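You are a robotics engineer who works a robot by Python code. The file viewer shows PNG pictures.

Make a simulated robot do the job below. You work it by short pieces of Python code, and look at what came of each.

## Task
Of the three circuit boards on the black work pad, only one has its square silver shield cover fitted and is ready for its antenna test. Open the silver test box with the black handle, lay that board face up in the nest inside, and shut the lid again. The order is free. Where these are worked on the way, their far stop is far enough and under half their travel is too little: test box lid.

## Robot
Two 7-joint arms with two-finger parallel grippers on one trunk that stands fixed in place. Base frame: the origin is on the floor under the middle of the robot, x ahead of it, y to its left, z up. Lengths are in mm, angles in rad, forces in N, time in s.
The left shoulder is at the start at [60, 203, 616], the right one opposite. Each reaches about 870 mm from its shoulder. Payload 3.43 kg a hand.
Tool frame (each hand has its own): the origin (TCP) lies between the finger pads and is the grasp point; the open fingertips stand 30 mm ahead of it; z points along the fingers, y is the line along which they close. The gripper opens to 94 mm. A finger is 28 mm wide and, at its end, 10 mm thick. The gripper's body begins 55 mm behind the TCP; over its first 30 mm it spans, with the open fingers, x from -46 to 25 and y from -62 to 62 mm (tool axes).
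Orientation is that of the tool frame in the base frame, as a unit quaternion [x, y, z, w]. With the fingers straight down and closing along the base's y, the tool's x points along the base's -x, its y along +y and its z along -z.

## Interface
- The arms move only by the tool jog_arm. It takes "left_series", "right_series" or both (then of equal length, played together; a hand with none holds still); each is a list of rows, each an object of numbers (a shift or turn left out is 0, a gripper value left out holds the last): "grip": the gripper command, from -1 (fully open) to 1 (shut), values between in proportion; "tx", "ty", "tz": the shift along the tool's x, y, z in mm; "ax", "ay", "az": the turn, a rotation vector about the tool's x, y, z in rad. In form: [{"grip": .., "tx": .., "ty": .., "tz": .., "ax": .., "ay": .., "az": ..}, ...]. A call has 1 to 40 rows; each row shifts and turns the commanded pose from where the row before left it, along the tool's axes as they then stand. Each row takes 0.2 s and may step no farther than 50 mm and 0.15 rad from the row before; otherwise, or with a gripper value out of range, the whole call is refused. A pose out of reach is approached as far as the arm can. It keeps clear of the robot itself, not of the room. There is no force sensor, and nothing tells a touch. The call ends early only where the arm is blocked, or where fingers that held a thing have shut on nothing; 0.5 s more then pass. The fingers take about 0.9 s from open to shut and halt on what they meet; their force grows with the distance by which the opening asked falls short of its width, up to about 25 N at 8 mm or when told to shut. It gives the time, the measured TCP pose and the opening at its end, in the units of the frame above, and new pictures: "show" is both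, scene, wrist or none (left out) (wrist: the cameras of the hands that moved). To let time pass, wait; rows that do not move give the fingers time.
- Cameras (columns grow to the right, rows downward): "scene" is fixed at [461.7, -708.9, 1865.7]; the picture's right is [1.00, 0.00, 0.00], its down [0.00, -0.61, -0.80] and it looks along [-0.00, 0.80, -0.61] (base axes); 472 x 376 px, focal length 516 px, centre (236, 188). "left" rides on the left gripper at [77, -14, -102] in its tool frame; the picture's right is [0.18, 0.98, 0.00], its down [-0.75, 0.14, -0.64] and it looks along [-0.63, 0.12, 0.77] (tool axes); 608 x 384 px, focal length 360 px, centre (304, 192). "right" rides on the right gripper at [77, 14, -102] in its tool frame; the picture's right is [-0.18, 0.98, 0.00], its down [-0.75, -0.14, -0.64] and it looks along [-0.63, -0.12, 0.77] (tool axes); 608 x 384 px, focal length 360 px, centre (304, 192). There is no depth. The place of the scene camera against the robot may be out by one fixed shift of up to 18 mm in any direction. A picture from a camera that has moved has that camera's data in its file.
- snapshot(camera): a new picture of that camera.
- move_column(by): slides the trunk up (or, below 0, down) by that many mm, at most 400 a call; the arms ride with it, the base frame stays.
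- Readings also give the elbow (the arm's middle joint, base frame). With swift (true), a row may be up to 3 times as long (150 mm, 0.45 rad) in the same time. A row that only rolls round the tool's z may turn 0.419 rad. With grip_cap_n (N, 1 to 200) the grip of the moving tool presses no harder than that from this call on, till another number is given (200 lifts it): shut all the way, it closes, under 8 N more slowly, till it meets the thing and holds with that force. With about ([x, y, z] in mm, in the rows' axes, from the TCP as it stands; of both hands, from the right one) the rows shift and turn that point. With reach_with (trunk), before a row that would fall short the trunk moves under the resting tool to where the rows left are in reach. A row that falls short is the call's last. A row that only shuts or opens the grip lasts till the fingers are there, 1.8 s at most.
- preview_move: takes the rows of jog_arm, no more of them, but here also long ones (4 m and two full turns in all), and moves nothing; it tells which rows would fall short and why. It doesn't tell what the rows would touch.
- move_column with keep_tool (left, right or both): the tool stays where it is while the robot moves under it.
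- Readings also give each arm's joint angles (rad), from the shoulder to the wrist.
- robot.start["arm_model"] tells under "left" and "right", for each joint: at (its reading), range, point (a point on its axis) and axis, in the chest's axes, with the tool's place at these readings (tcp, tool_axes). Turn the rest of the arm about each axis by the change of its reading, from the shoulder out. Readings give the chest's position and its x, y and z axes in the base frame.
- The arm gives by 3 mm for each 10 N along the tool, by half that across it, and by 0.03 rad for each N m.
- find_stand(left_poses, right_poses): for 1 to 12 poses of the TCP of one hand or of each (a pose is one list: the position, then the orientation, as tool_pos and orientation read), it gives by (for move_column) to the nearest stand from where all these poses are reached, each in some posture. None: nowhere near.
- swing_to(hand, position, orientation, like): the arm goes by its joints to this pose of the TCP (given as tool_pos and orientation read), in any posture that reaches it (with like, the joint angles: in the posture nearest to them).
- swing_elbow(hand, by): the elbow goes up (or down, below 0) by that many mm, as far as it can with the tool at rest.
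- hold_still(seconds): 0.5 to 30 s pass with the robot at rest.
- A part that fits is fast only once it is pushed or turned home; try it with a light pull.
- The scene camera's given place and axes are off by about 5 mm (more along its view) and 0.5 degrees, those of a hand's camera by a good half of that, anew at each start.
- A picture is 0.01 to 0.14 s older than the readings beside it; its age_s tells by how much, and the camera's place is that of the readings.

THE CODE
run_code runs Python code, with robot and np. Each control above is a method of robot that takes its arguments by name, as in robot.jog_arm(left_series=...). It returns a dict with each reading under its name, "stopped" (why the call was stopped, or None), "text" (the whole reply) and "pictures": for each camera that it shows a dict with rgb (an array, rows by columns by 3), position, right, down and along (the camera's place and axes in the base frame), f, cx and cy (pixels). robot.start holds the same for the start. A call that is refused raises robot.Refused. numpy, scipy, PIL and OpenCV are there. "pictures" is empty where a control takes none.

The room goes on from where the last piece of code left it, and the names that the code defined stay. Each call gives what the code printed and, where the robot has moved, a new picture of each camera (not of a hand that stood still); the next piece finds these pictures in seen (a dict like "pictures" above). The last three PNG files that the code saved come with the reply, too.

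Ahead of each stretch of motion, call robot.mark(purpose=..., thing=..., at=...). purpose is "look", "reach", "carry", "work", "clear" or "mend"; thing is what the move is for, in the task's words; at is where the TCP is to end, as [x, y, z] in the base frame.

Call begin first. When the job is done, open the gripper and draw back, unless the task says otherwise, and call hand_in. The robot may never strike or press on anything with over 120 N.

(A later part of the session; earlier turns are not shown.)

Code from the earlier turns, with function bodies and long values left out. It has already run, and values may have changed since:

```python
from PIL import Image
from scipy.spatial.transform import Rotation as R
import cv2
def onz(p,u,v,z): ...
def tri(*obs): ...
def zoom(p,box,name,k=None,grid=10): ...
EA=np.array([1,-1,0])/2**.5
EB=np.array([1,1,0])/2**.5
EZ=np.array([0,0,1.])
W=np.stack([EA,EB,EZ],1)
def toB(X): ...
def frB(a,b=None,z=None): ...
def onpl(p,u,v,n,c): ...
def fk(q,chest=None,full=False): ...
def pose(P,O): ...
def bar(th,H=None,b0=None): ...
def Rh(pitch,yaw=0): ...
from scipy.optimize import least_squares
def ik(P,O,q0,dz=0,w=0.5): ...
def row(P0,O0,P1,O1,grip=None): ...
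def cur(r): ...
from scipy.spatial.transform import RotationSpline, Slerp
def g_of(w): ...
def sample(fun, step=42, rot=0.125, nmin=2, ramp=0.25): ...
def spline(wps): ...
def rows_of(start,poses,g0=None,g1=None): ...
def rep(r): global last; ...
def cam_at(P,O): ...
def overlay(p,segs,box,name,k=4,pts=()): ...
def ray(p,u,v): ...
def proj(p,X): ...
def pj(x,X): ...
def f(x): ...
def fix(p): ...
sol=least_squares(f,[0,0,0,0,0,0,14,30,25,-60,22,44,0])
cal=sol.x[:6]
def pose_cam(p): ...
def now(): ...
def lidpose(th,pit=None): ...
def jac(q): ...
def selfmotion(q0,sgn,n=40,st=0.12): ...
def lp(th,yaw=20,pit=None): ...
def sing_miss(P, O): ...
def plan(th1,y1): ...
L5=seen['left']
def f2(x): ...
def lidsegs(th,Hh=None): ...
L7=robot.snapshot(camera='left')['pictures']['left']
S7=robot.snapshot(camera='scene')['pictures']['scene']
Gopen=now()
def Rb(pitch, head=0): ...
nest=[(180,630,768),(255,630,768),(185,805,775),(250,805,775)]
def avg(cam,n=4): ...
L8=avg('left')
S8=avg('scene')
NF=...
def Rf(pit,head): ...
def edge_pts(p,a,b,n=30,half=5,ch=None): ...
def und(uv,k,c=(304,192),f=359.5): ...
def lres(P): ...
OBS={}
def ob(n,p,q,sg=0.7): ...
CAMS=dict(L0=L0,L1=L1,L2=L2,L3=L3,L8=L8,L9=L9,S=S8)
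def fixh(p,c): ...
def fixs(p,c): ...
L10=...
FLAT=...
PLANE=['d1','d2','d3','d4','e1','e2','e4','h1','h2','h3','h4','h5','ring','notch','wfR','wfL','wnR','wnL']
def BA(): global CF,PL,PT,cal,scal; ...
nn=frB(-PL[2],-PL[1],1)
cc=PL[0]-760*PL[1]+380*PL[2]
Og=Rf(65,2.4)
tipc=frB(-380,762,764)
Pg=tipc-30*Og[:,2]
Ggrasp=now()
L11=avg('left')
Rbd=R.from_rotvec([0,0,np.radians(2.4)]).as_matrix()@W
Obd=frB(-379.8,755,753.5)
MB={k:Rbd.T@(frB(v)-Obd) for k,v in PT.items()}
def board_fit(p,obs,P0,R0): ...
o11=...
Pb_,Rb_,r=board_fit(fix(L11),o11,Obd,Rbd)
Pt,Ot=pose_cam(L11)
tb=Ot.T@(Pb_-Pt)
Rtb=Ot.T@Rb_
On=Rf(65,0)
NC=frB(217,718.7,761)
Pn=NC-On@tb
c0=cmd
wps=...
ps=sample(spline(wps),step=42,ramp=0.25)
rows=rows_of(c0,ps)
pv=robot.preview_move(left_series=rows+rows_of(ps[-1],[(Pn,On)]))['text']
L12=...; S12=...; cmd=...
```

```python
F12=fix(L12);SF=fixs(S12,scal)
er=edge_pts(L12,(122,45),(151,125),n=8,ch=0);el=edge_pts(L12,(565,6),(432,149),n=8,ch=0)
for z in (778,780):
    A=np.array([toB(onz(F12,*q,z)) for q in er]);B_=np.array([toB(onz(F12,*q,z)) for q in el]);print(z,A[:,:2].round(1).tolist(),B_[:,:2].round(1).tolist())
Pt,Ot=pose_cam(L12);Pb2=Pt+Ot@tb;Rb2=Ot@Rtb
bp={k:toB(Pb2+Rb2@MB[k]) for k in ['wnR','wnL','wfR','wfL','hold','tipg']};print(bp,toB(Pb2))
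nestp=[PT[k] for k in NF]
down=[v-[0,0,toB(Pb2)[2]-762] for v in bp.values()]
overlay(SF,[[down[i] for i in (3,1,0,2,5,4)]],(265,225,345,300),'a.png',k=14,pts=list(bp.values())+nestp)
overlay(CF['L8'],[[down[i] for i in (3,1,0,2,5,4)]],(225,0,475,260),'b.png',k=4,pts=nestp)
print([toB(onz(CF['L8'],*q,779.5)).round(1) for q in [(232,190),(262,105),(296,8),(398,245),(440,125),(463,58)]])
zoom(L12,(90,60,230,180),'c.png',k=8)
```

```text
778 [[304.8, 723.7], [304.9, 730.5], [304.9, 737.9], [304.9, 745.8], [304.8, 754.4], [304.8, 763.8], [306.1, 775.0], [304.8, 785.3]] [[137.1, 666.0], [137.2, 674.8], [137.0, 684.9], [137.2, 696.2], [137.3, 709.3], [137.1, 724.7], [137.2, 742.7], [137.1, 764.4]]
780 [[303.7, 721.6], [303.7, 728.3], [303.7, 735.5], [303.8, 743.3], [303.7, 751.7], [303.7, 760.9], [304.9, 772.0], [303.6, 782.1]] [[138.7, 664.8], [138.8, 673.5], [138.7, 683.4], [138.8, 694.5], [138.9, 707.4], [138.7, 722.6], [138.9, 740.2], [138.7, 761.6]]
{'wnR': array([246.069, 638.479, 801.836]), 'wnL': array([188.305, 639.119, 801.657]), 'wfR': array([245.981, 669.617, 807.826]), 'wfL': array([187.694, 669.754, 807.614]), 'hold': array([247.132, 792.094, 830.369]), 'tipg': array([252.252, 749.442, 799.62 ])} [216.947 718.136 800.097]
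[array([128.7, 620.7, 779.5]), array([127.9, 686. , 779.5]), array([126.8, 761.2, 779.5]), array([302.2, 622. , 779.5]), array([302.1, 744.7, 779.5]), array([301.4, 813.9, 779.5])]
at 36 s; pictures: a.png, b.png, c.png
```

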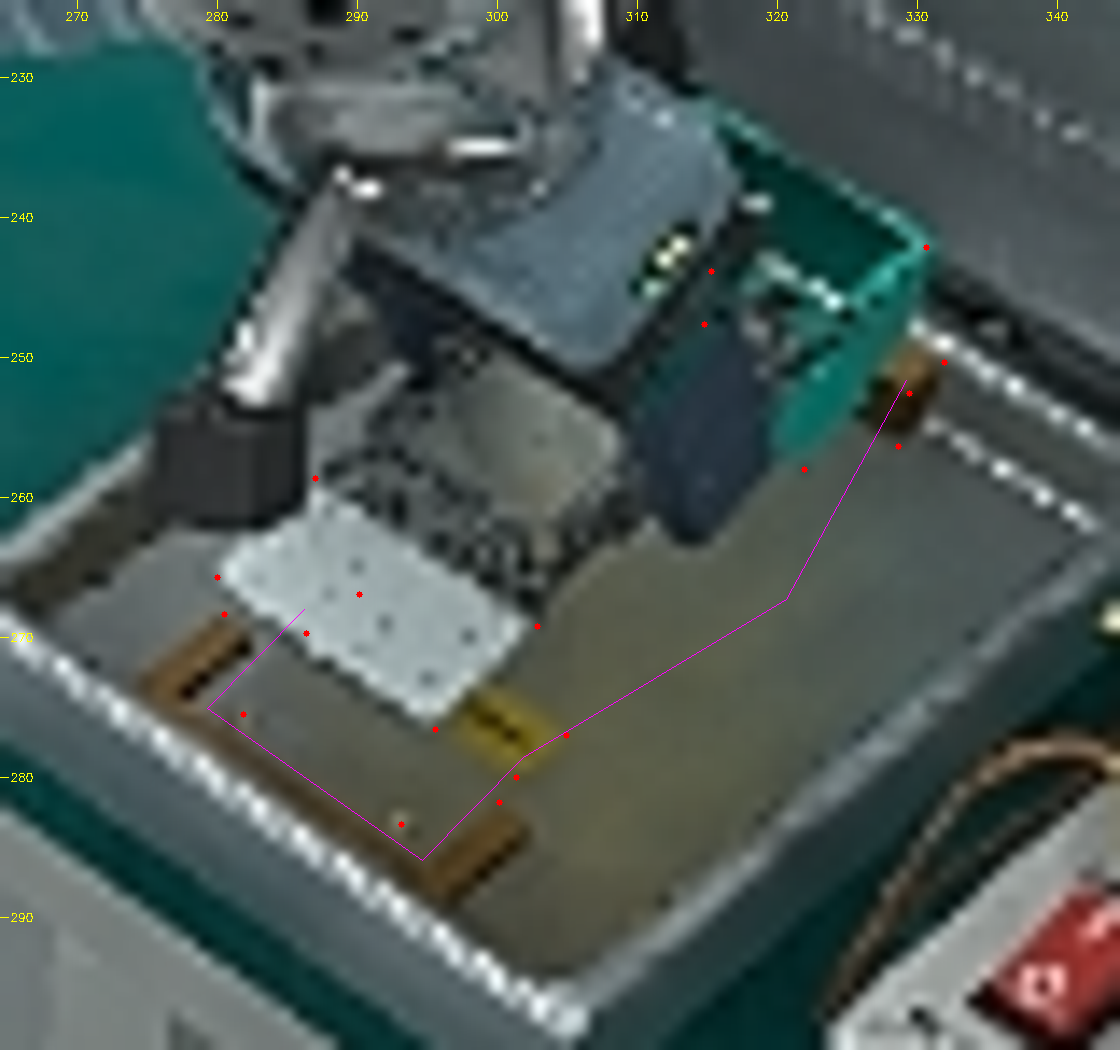

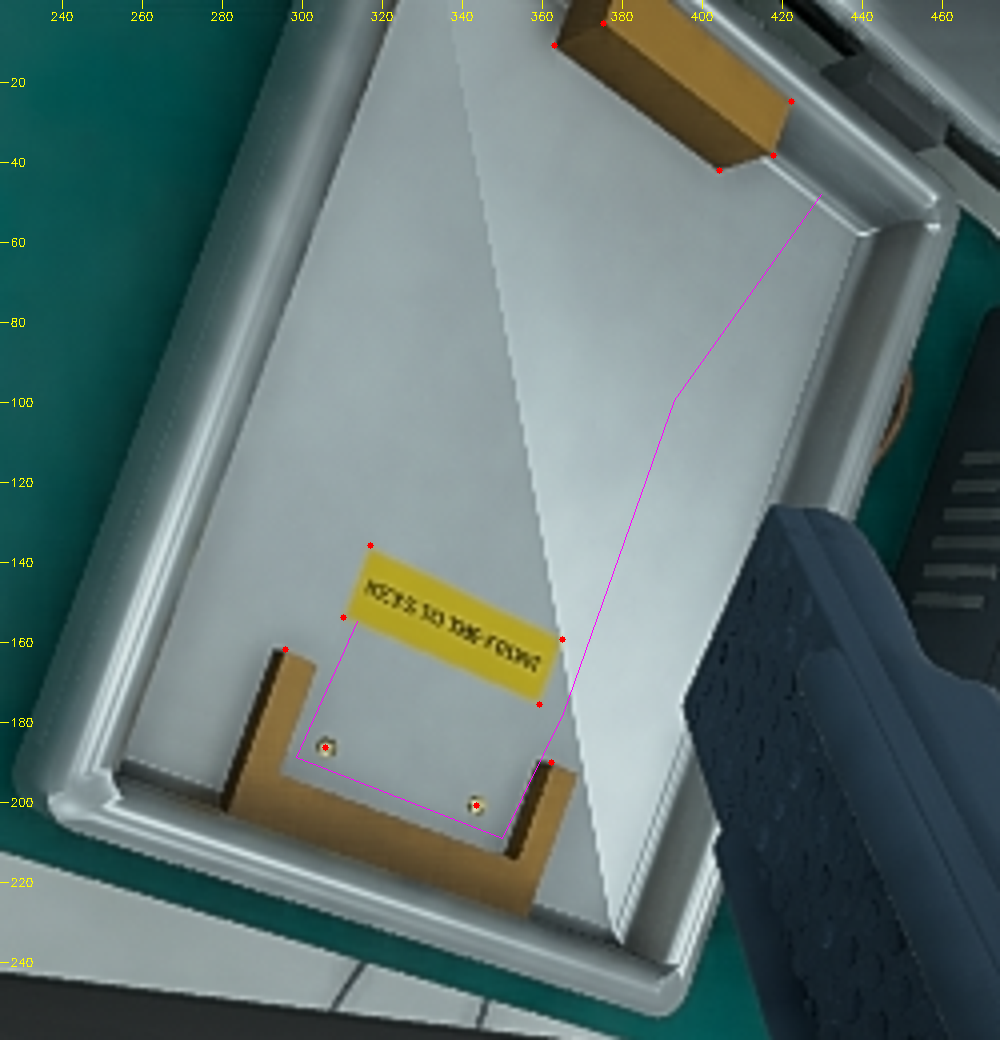

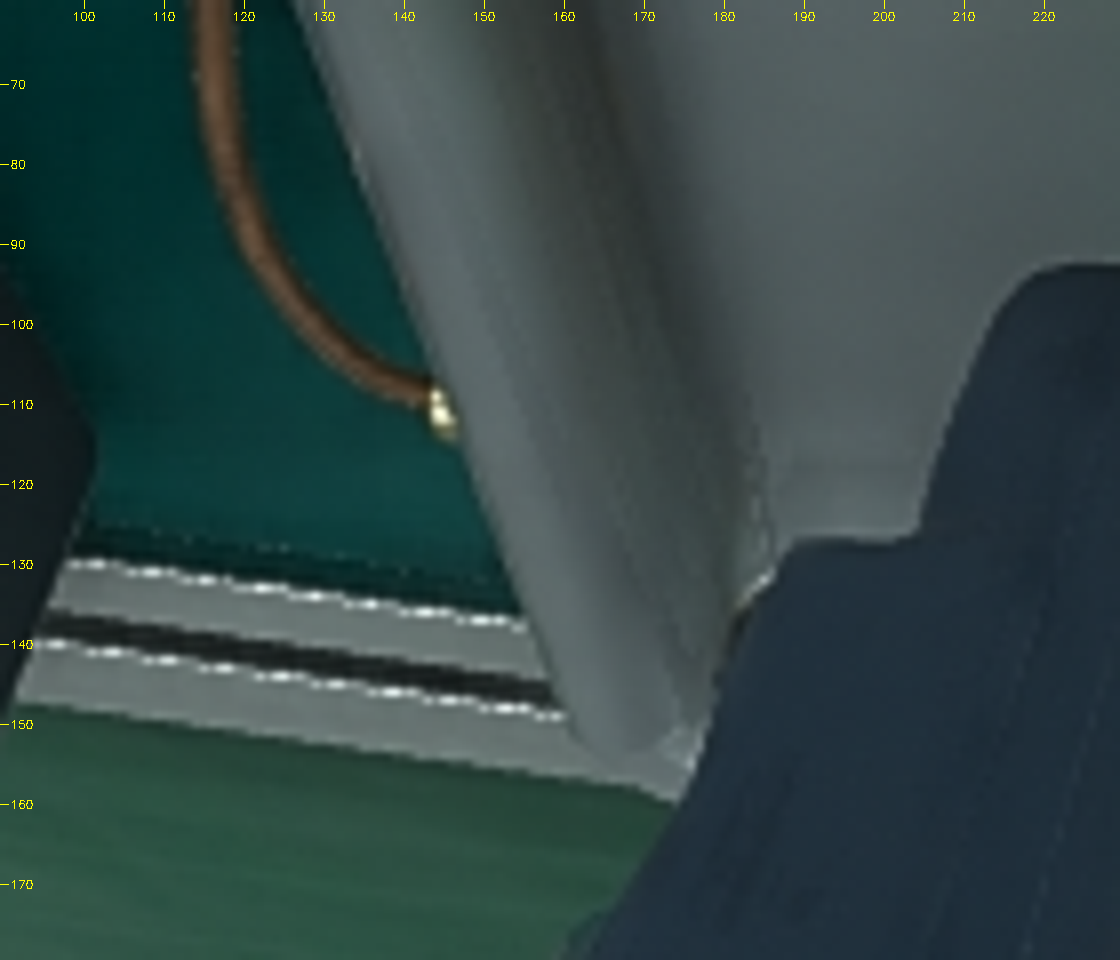

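```python
C8=CF['L8'];z=762.2
dg=edge_pts(L8,(339,10),(376,215),n=10,half=3);D=np.array([toB(onz(C8,*q,z)) for q in dg])[:,:2];print(D.round(1).tolist())
print('L8 floor FR',toB(onz(C8,380,236,z)),'BR',toB(onz(C8,439,58.5,z)))
print('scene floor BL',toB(onz(SF,306.5,240.3,z)),'BR',toB(onz(SF,343,262.5,z)),'diag',[toB(onz(SF,*q,z)).round(1) for q in [(306.3,245),(304.3,292)]])
print('scene rim',[toB(onz(SF,*q,779.5)).round(1) for q in [(260,266.5),(305.5,299),(351,259.3),(306.3,231.7)]])
zoom(L8,(220,150,310,225),'a.png',k=10,grid=5)
zoom(L8,(430,40,590,160),'b.png',k=7,grid=5)
zoom(L12,(0,10,130,200),'c.png',k=6,grid=5)
```

```text
[[166.9, 789.0], [177.7, 774.7], [188.7, 760.0], [200.1, 744.8], [211.9, 729.0], [224.1, 712.7], [236.7, 695.7], [249.8, 678.2], [263.3, 660.0], [277.5, 641.2]]
L8 floor FR [292.969 624.072 762.2  ] BR [288.449 809.923 762.2  ]
scene floor BL [150.592 809.446 762.2  ] BR [287.039 811.202 762.2  ] diag [array([163.4, 792.6, 762.2]), array([278.4, 641.5, 762.2])]
scene rim [array([136. , 612.9, 779.5]), array([304.9, 611.7, 779.5]), array([304.4, 823. , 779.5]), array([136.2, 824. , 779.5])]
at 36 s; pictures: a.png, b.png, c.png
```

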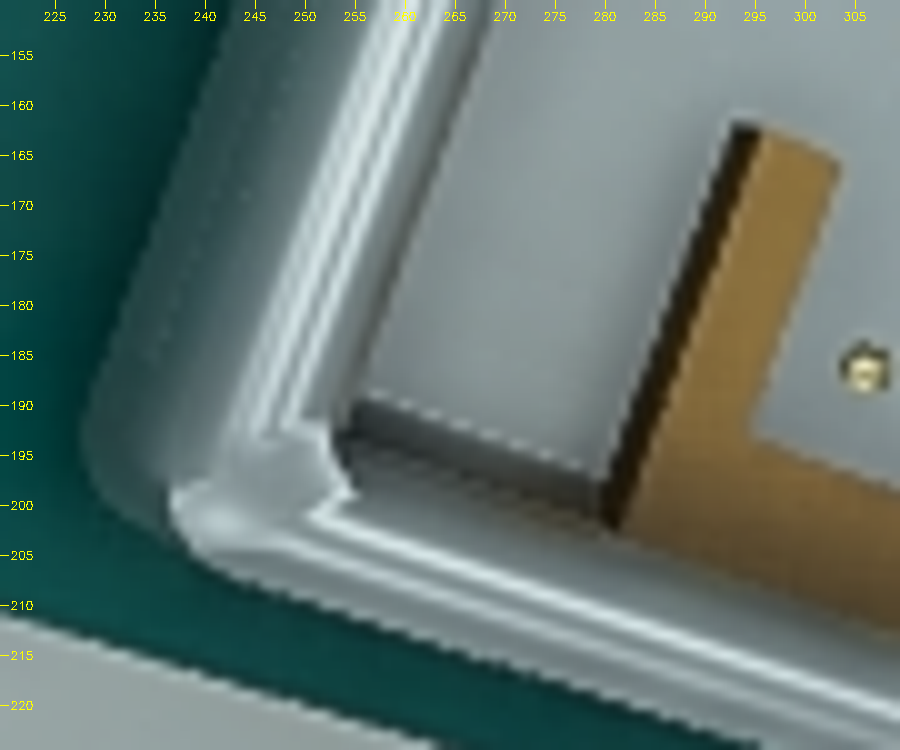

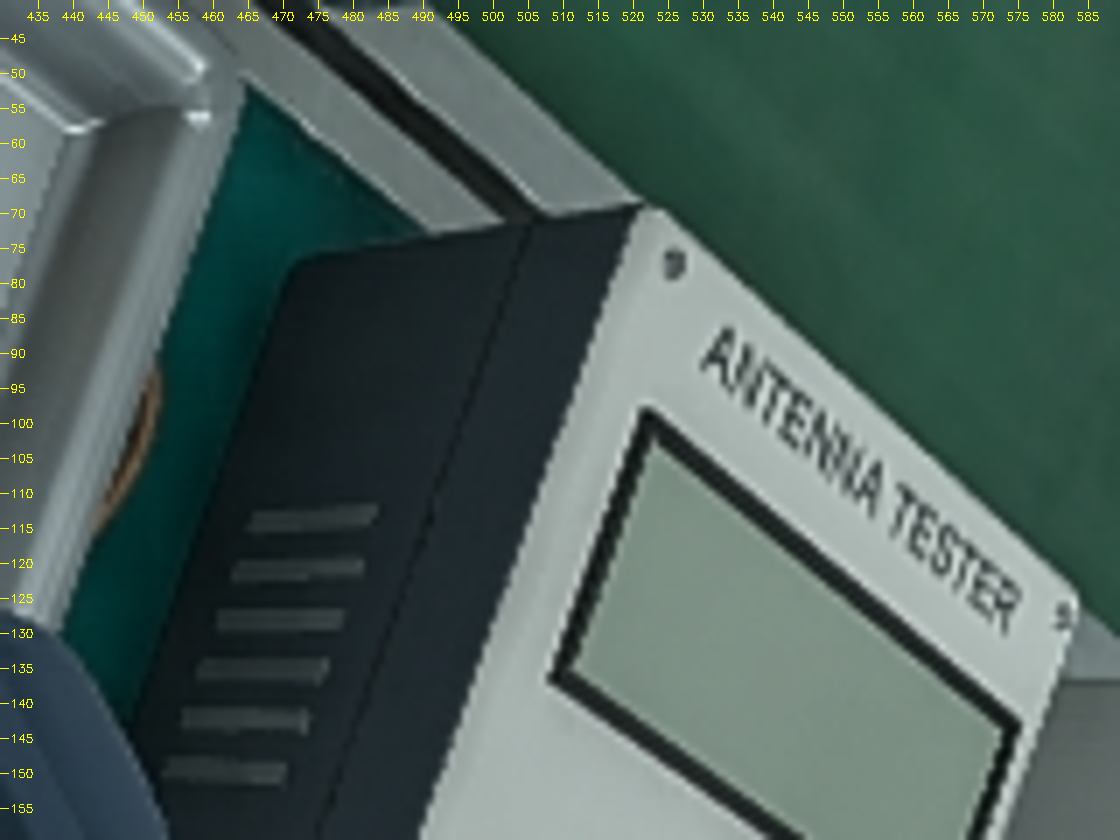

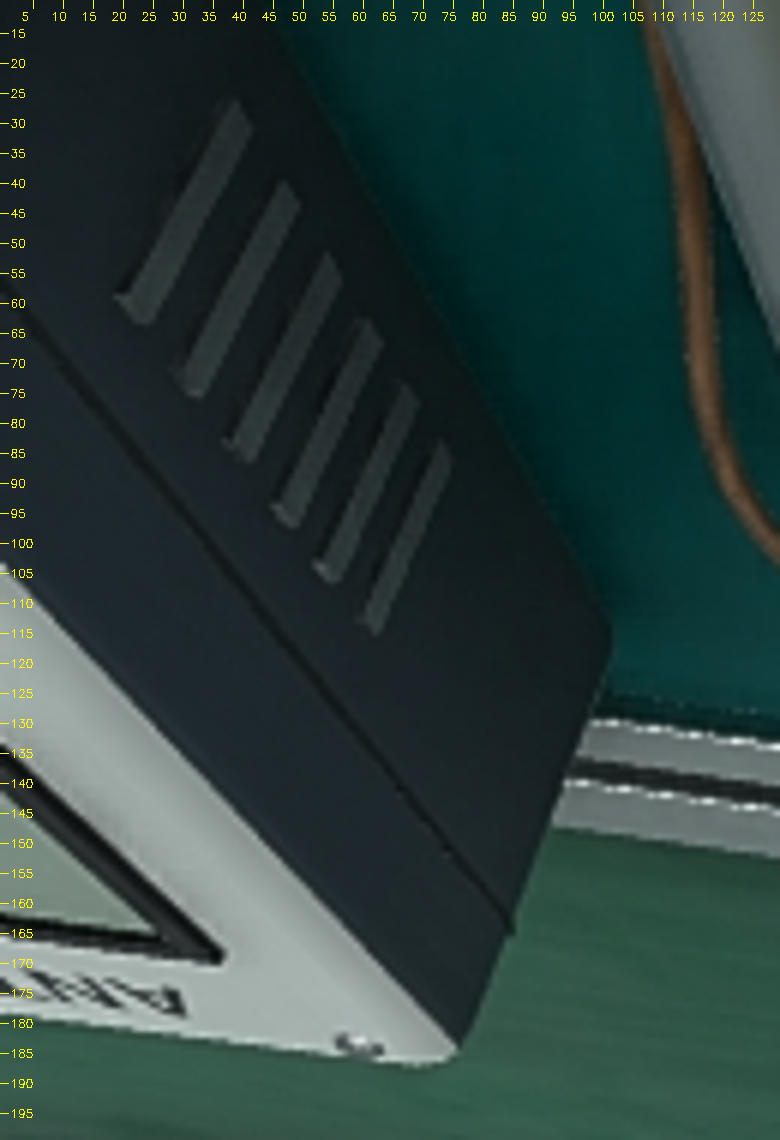

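```python
Pn=cmd[0]+frB(-0.4,0.3,-38.6)
ps=sample(spline([cmd,(Pn,On)]),step=9,ramp=0.35)
rows=rows_of(cmd,ps)
robot.mark(purpose='carry',thing='circuit board with the silver shield cover, into the nest',at=[float(v) for v in Pn])
rep(robot.jog_arm(left_series=rows));cmd=ps[-1];print(toB(cmd[0]),toB(now()[0]))
L13=avg('left');S13=avg('scene');zoom(S13,(255,225,355,310),'b.png',k=12,grid=5)
g0=cv2.cvtColor(L12['rgb'],cv2.COLOR_RGB2GRAY);g1=cv2.cvtColor(L13['rgb'],cv2.COLOR_RGB2GRAY)
q=np.array(list(o11.values()),np.float32);q1,st,_=cv2.calcOpticalFlowPyrLK(g0,g1,q,None,winSize=(13,13),maxLevel=1)
print(dict(zip(o11,(q1-q).round(1).tolist())))
Pt,Ot=pose_cam(L13);print('board',toB(Pt+Ot@tb))
```

```text
stopped None t 38.1 TCP(bench) [214.748 709.582 803.   ] z [-0.008  0.424 -0.906] y [-1.    -0.001  0.008] w 59.5 q [0.325, 0.641, 0.728, 1.016, -1.129, 1.478, 1.023] elbow [-41.224 439.043 922.   ] trunk [-249.0, 1.0]
[216.415 710.774 800.781] [216.224 708.109 801.63 ]
{'e1': [-0.30000001192092896, 1.5], 'e2': [-0.10000000149011612, 1.399999976158142], 'e4': [0.20000000298023224, 1.399999976158142], 'h1': [0.4000000059604645, 3.0999999046325684], 'h2': [0.20000000298023224, 1.100000023841858], 'h3': [0.10000000149011612, 1.2000000476837158], 'h4': [0.0, -0.10000000149011612], 'h5': [0.0, 0.6000000238418579], 'ring': [-0.10000000149011612, 0.30000001192092896], 'sq': [-0.10000000149011612, 0.30000001192092896], 'conn': [0.10000000149011612, -0.4000000059604645], 'cam': [0.10000000149011612, -0.8999999761581421], 'sh1': [-0.20000000298023224, 1.2000000476837158], 'sh2': [0.0, 0.8999999761581421], 'sh3': [0.6000000238418579, 0.30000001192092896], 'sh4': [0.10000000149011612, -0.20000000298023224]}
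board [216.17  716.407 763.263]
at 38 s; pictures: scene, left, b.png
```

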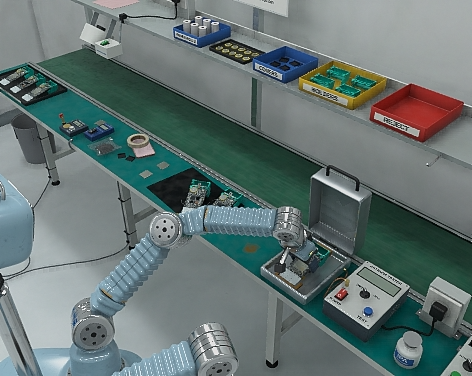

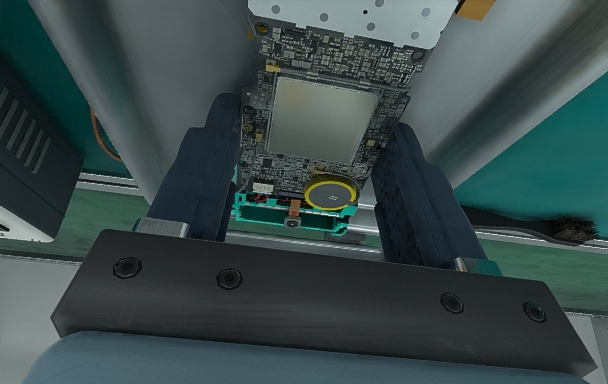

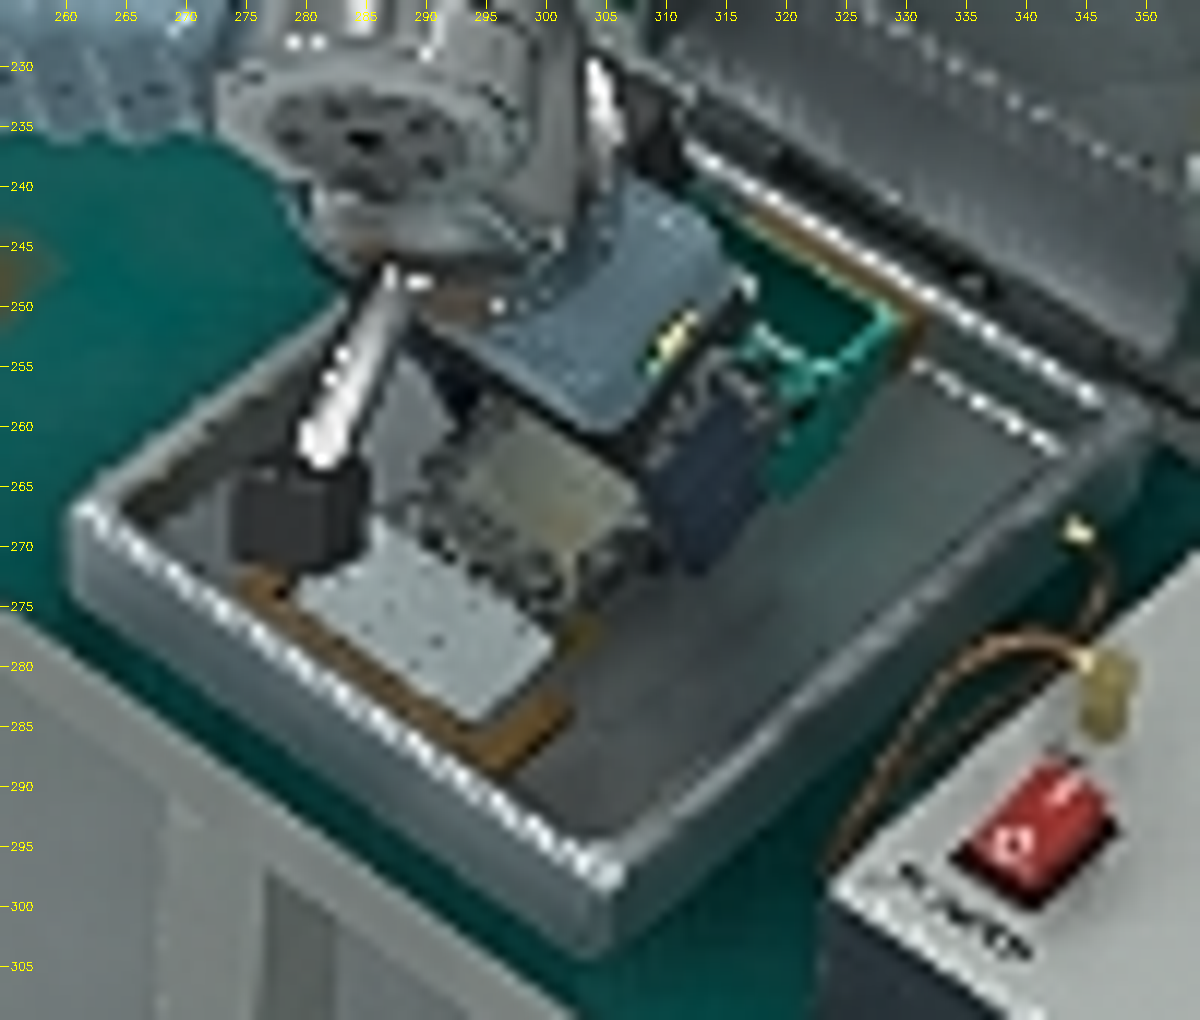

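```python
F13=fix(L13);SF=fixs(S13,scal)
o13={k:np.array(v)+d for (k,v),d in zip(o11.items(),(q1-q)) if k not in('h1','h3')}
Pb3,Rb3,r=board_fit(F13,o13,Pt+Ot@tb,Ot@Rtb);print(toB(Pb3),toB(r.x[3:]))
bp={k:toB(Pb3+Rb3@MB[k]) for k in ['wnR','wnL','wfR','wfL','hold','tipg']};print(bp)
U=[toB(onz(C8,*q,767.4)) for q in [(295.8,162),(303.8,165.6),(294.3,193),(353.8,214.6),(362.2,190.2),(369,193)]];print(np.round(U,1))
overlay(SF,[U],(268,255,312,295),'a.png',k=24,pts=list(bp.values()))
overlay(F13,[U[:3]],(420,0,520,60),'b.png',k=12,pts=[PT[k] for k in NF if k.startswith('lab')])
overlay(F13,[U[3:]],(190,0,290,70),'c.png',k=12,pts=[PT[k] for k in NF if k.startswith('lab')])
```

```text
[216.239 716.155 763.408] [-0.013 -0.004  0.001]
{'wnR': array([245.38 , 636.531, 766.093]), 'wnL': array([187.616, 637.154, 765.847]), 'wfR': array([245.277, 667.736, 771.724]), 'wfL': array([186.99 , 667.855, 771.45 ]), 'hold': array([246.374, 790.465, 792.858]), 'tipg': array([251.537, 747.463, 762.607])}
[[175.4 658.6 767.4]
 [183.5 658.5 767.4]
 [183.8 634.5 767.4]
 [249.4 634.8 767.4]
 [249.1 658.5 767.4]
 [257.7 658.5 767.4]]
at 38 s; pictures: a.png, b.png, c.png
```

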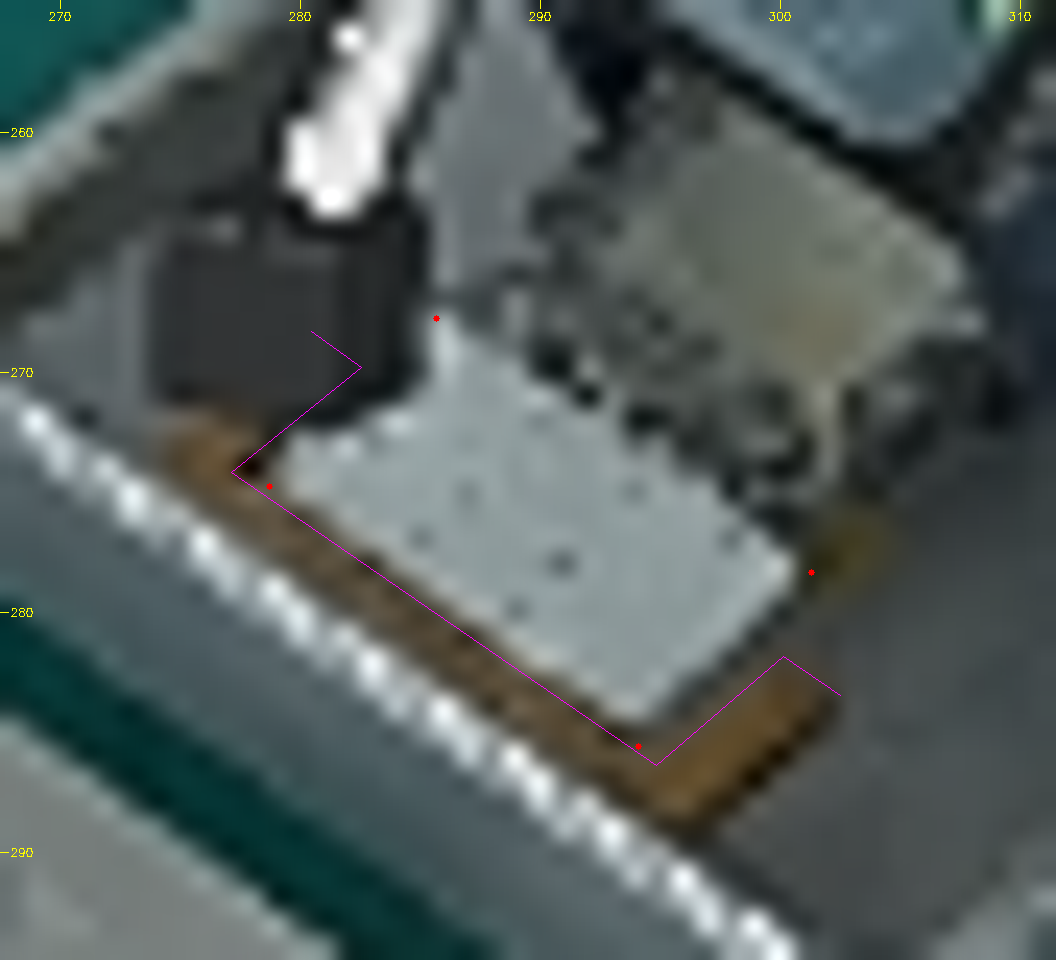

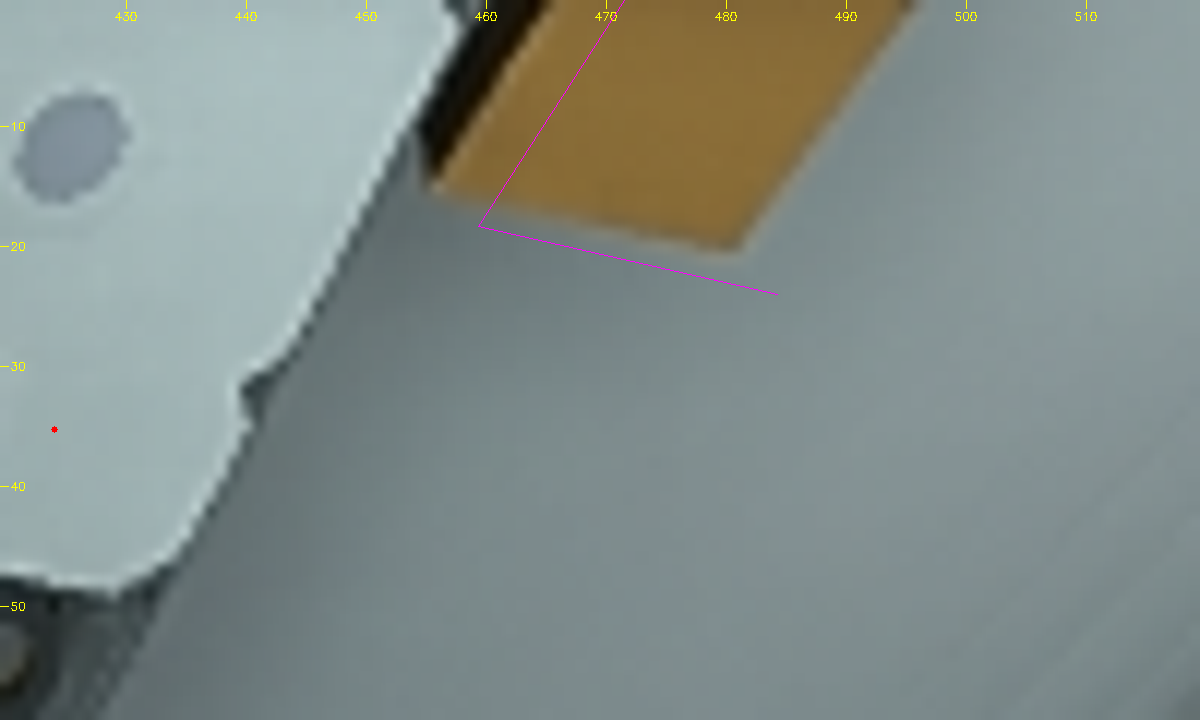

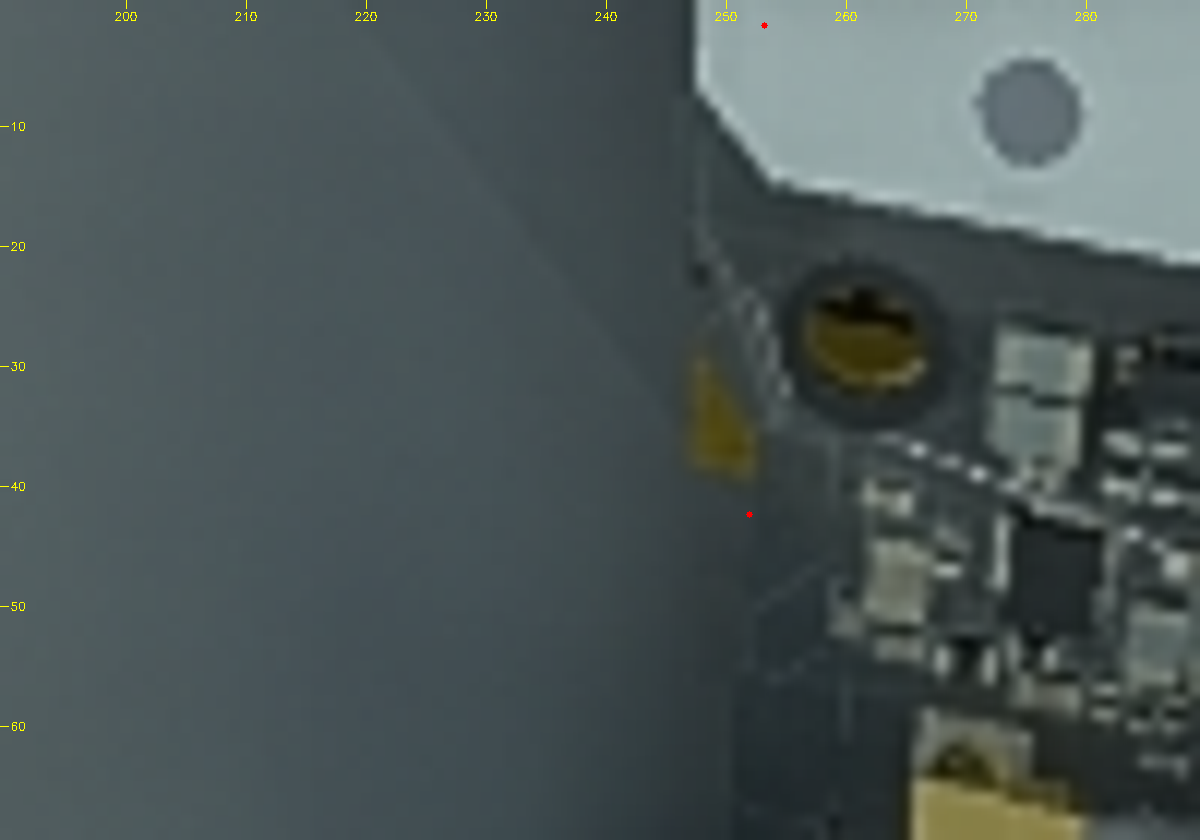

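```python
Oh=Rh(0,22);sl=Slerp([0,1],R.from_matrix([On,Oh]));print(R.from_matrix(On.T@Oh).magnitude())
Pup=frB(200,660,885);Oup=sl(0.06).as_matrix()
c=cam_at(Pup,Oup);print([proj(c,frB(x)).round().tolist() for x in nest])
ps=sample(spline([cmd,(cmd[0]+frB(0,-8,32),On),(Pup,Oup)]),step=28)
rows=[dict(grip=g_of(66)),dict(grip=g_of(78))]+rows_of(cmd,ps)
Gh=lp(95.2,22,0);Ph=Gh[0]-62*Oh[:,2]
ps2=sample(spline([(Pup,Oup),(frB(165,720,1000),sl(0.7).as_matrix()),(Ph,Oh)]),rot=0.14,ramp=0.18)
pv=robot.preview_move(left_series=rows+rows_of(ps[-1],ps2+[Gh]))['text'];print(len(rows),len(ps2),pv)
if pv.startswith('every'):
    robot.mark(purpose='clear',thing='circuit board in the nest',at=[float(v) for v in Pup])
    rep(robot.jog_arm(left_series=rows));cmd=ps[-1];print(toB(cmd[0]),toB(now()[0]))
    L14=avg('left');S14=avg('scene');zoom(S14,(255,225,355,310),'b.png',k=12,grid=5);zoom(L14,(150,0,450,220),'a.png',k=4)
```

```text
2.0644335639440645
[[363.0, -120.0], [171.0, -143.0], [306.0, 125.0], [228.0, 120.0]]
7 17 every row is in reach
stopped None t 40.7 TCP(bench) [199.121 658.741 883.9  ] z [-0.038  0.486 -0.873] y [-0.994  0.068  0.081] w 78.3 q [0.237, 0.49, 0.717, 1.059, -1.121, 1.597, 0.948] elbow [-52.75  401.354 961.2  ] trunk [-249.0, 1.0]
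[200. 660. 885.] [200.786 658.452 882.884]
at 41 s; pictures: scene, left, b.png, a.png
```

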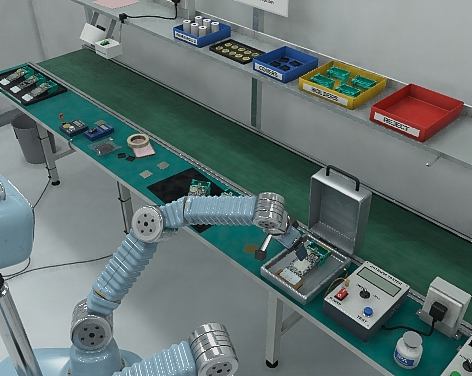

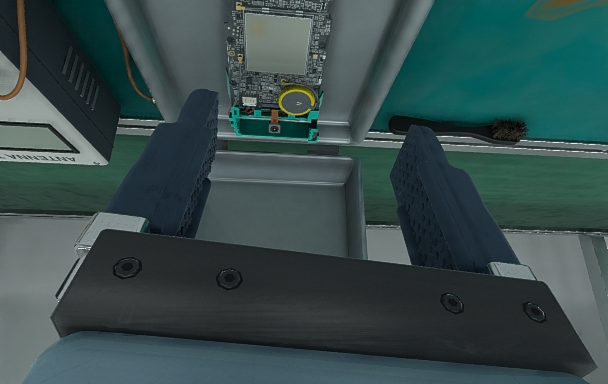

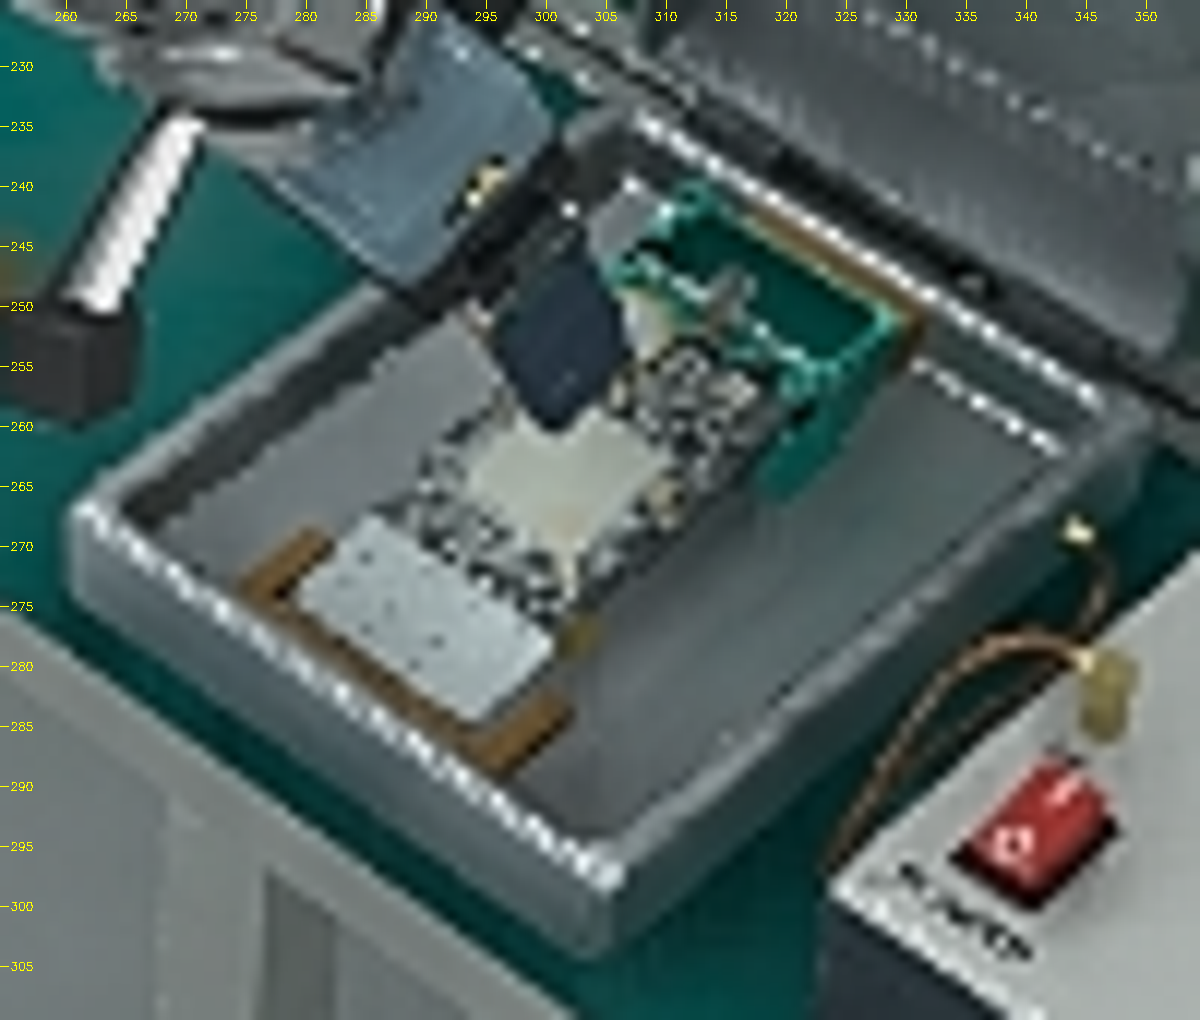

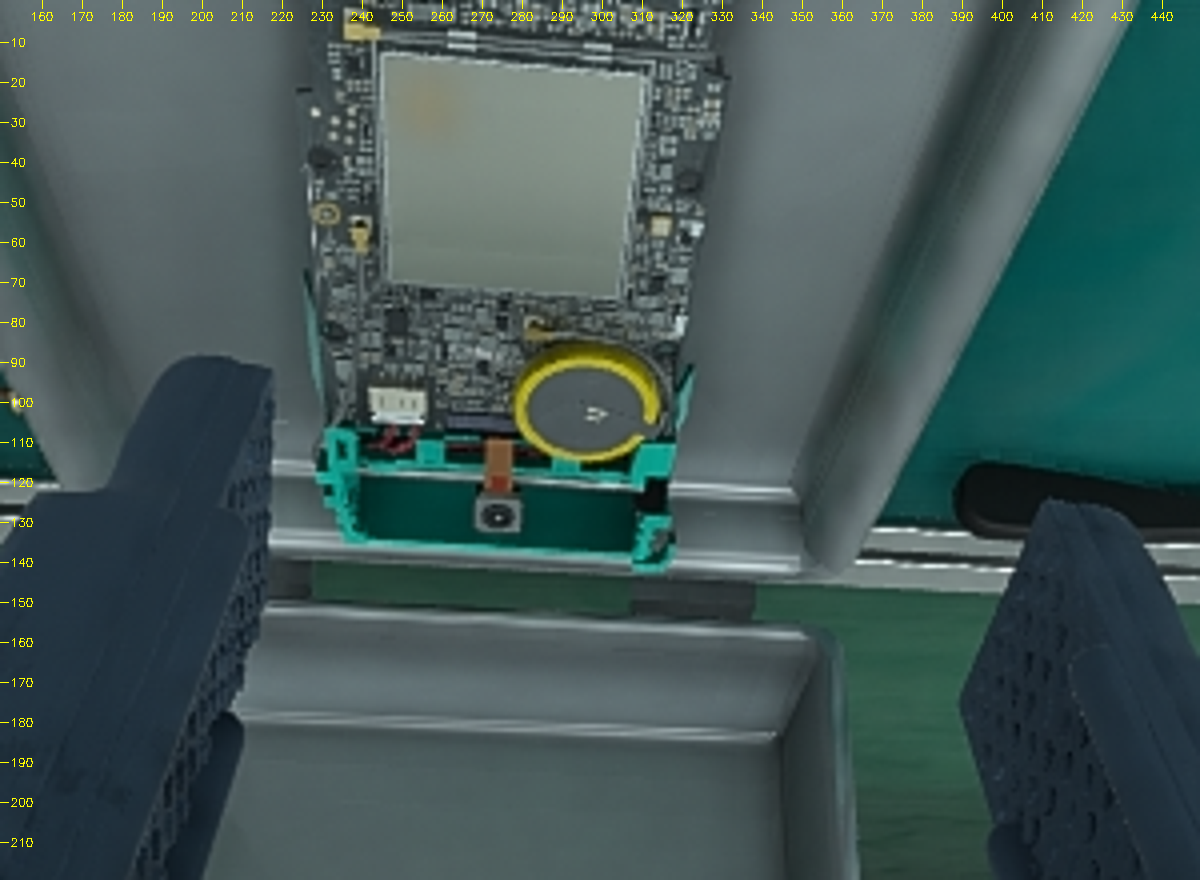

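```python
o14=dict(h3=(230,38.7),h4=(232.8,82),h5=(321.8,44.6),ring=(231,53),sq=(314.5,55.8),conn=(249,100.3),cam=(274,128.4),sh1=(244.5,12.5),sh2=(310.7,17.7),sh3=(246.5,70),sh4=(304.7,73.5),hold=(235.5,135.3),tipg=(225.7,66.5))
Pb4,Rb4,r=board_fit(fix(L14),o14,Pb3,Rb3);tilt=np.degrees(R.from_matrix(W.T@Rb4).as_rotvec());print(toB(Pb4),tilt,np.abs(r.fun).max())
print({k:toB(Pb4+Rb4@MB[k]).round(1) for k in ['wnR','wnL','hold','tipg']})
c0=cmd
Gh=(Gopen[0]+frB(0,0,-0.7),Oh);Ph=Gh[0]-58*Oh[:,2]
ps=sample(spline([c0,(frB(168,735,1005),sl(0.72).as_matrix()),(Ph,Oh)]),rot=0.14,ramp=0.18)
print([toB(P+30*O[:,2]).round().tolist() for P,O in ps])
rows=rows_of(c0,ps,None,g_of(23))
arc=sample(lambda u:lp(95*(1-u),22),step=36)
print(robot.preview_move(left_series=rows+rows_of(ps[-1],[Gh]+arc))['text'])
pv=robot.preview_move(left_series=rows+rows_of(ps[-1],[Gh]))['text'];print(pv)
if pv.startswith('every') and abs(tilt[0])<1.5:
    robot.mark(purpose='reach',thing='black handle of the test box lid',at=[float(v) for v in Gh[0]])
    rep(robot.jog_arm(left_series=rows));cmd=ps[-1];print(toB(cmd[0]),toB(now()[0]))
    L15=avg('left');S15=avg('scene')
    overlay(fix(L15),lidsegs(95.2)[4:5],(150,40,430,260),'a.png',k=4);overlay(fixs(S15,scal),[],(250,160,385,310),'b.png',k=8)
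```

```text
[216.401 715.173 763.904] [-0.871 -0.148 -0.021] 0.9114059897698326
{'wnR': array([245.6, 635.6, 767.2]), 'wnL': array([187.8, 636.2, 767. ]), 'hold': array([246.5, 789.7, 792.7]), 'tipg': array([251.7, 746.5, 762.8])}
[[198.0, 675.0, 862.0], [195.0, 676.0, 871.0], [189.0, 680.0, 885.0], [184.0, 686.0, 901.0], [179.0, 694.0, 917.0], [175.0, 703.0, 932.0], [173.0, 713.0, 947.0], [171.0, 724.0, 960.0], [170.0, 736.0, 973.0], [170.0, 748.0, 984.0], [170.0, 760.0, 995.0], [172.0, 774.0, 1005.0], [174.0, 793.0, 1013.0], [177.0, 814.0, 1021.0], [180.0, 833.0, 1026.0], [181.0, 845.0, 1029.0], [182.0, 849.0, 1030.0]]
every row is in reach
every row is in reach
stopped None t 44.4 TCP(bench) [ 169.847  819.395 1027.4  ] z [ 0.371  0.929 -0.005] y [0.005 0.004 1.   ] w 23.6 q [0.517, 0.349, 0.6, 1.187, -1.894, 0.421, -0.246] elbow [-112.925  395.768  970.1  ] trunk [-249.0, 1.0]
[ 170.737  821.115 1030.094] [ 169.967  820.522 1026.133]
at 44 s; pictures: scene, left, a.png, b.png
```

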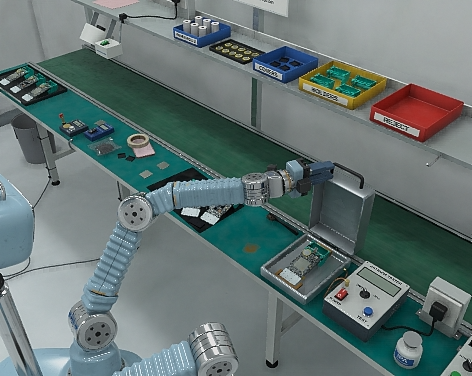

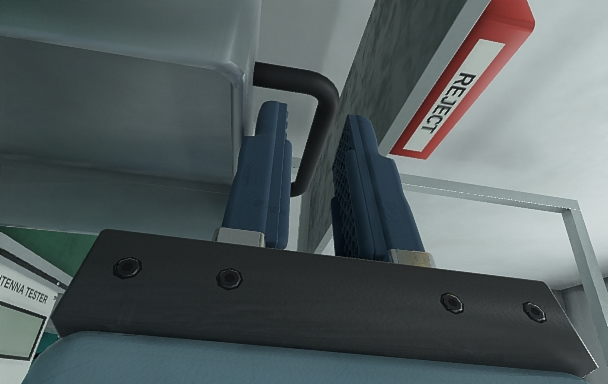

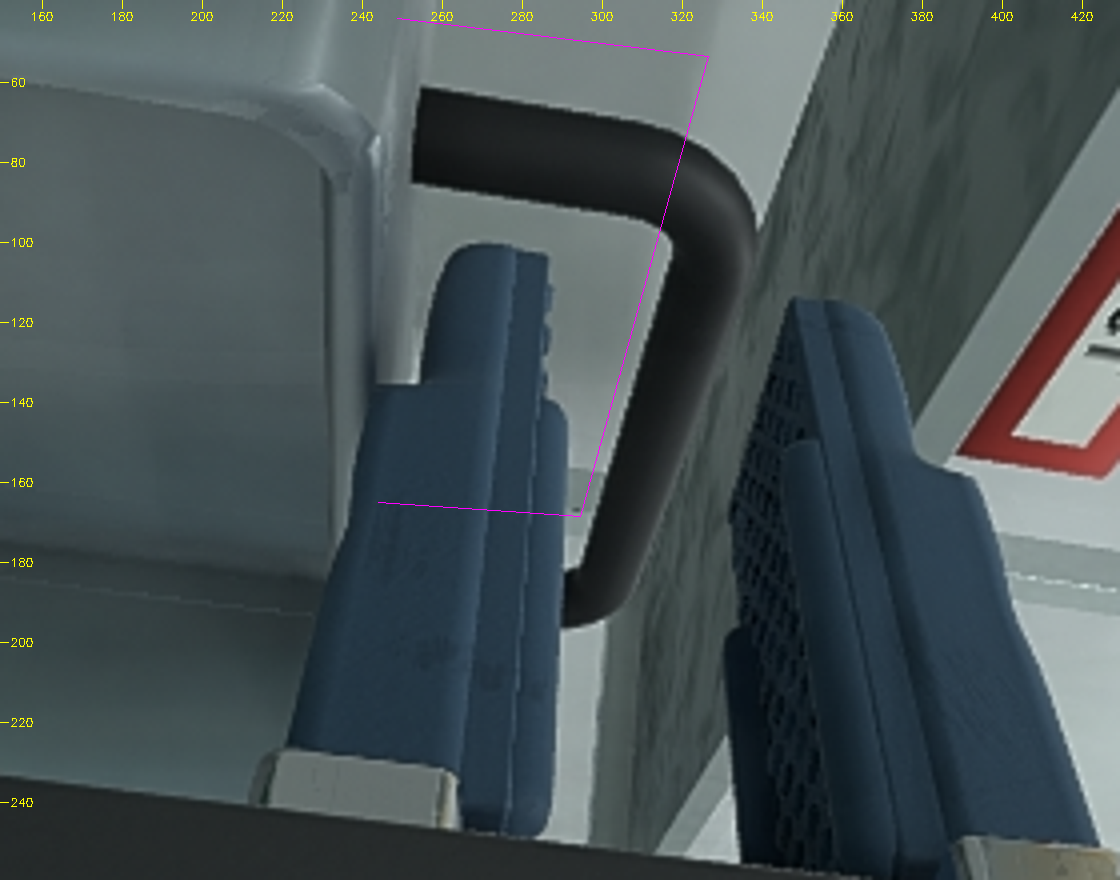

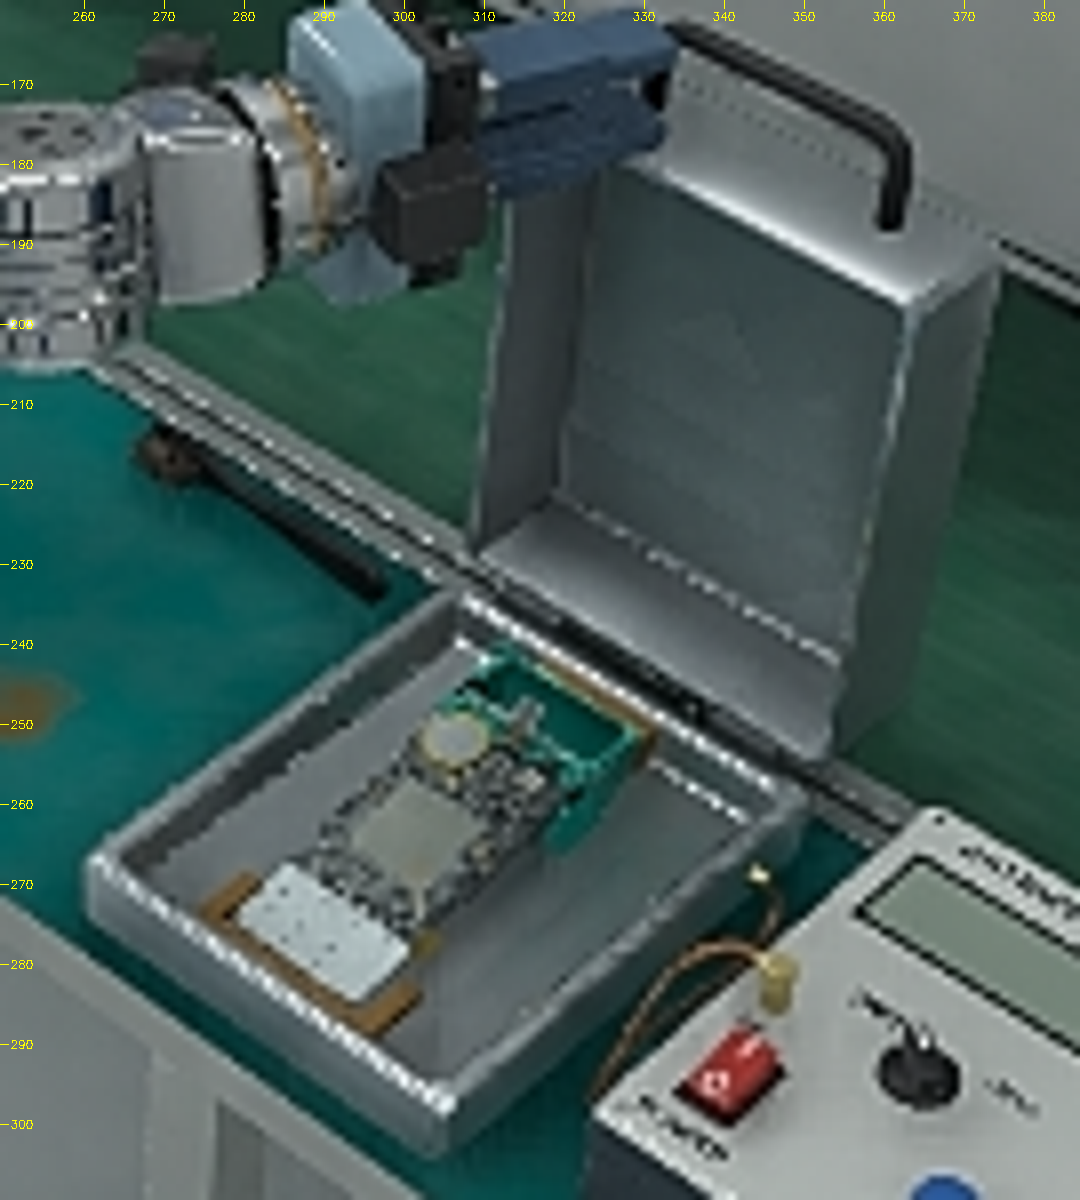

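```python
F15=fix(L15)
rt=toB(onpl(F15,255,73.5,EA,168.5));rt7=toB(onpl(fix(L7),221,106.5,EA,168.5));rt5=toB(onpl(fix(L5),221.5,103,EA,168.5));print(rt,rt7,rt5)
print('right post',toB(onpl(F15,293,189.5,EA,268.7)),'bar',[toB(onpl(F15,*q,EB,rt[1]+1)).round(1) for q in [(322.5,120),(310,160)]])
ims=[]
for p in (S7,S8,S14,S15):
    zoom(p,(335,160,385,215),'t.png',k=6);ims.append(np.array(Image.open('t.png')))
Image.fromarray(np.hstack(ims)).save('t.png')
# nest in the frame of the picture taken at set-down
no=[(PT['labBR'],(246.7,38.3)),(U[0],(481.3,20.7)),(U[1],(455.5,15.3))]
rr=least_squares(lambda x:np.concatenate([proj(F13,frB(X+x))-q for X,q in no]),np.zeros(3));print('nest shift',rr.x,rr.fun)
o10={k:[q for c,q,_ in OBS[k] if c=='L10'][0] for k in o14}
P_,R_,r=board_fit(fix(L10),o10,Obd,Rbd);print('on pad',toB(P_),np.degrees(R.from_matrix(Rbd.T@R_).as_rotvec()))
print('pad edges',[toB(onz(CF['L10'],*q,753.5)).round() for q in [(448,0),(367,100),(210,112),(245,120)]])
```

```text
[168.5   866.752 998.739] [168.5   882.401 997.195] [168.5   873.876 997.06 ]
right post [ 268.7    869.687 1028.77 ] bar [array([ 191.7,  867.8, 1032.5]), array([ 227.6,  867.8, 1033. ])]
nest shift [ 1.805 -1.063  0.201] [ 0.082  1.14  -0.306 -0.312  0.234 -0.648]
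on pad [-379.055  755.964  754.198] [ 0.025  0.039 -0.035]
pad edges [array([-427.,  706.,  754.]), array([-417.,  777.,  754.]), array([-323.,  819.,  754.]), array([-346.,  821.,  754.])]
at 44 s; pictures: t.png
```

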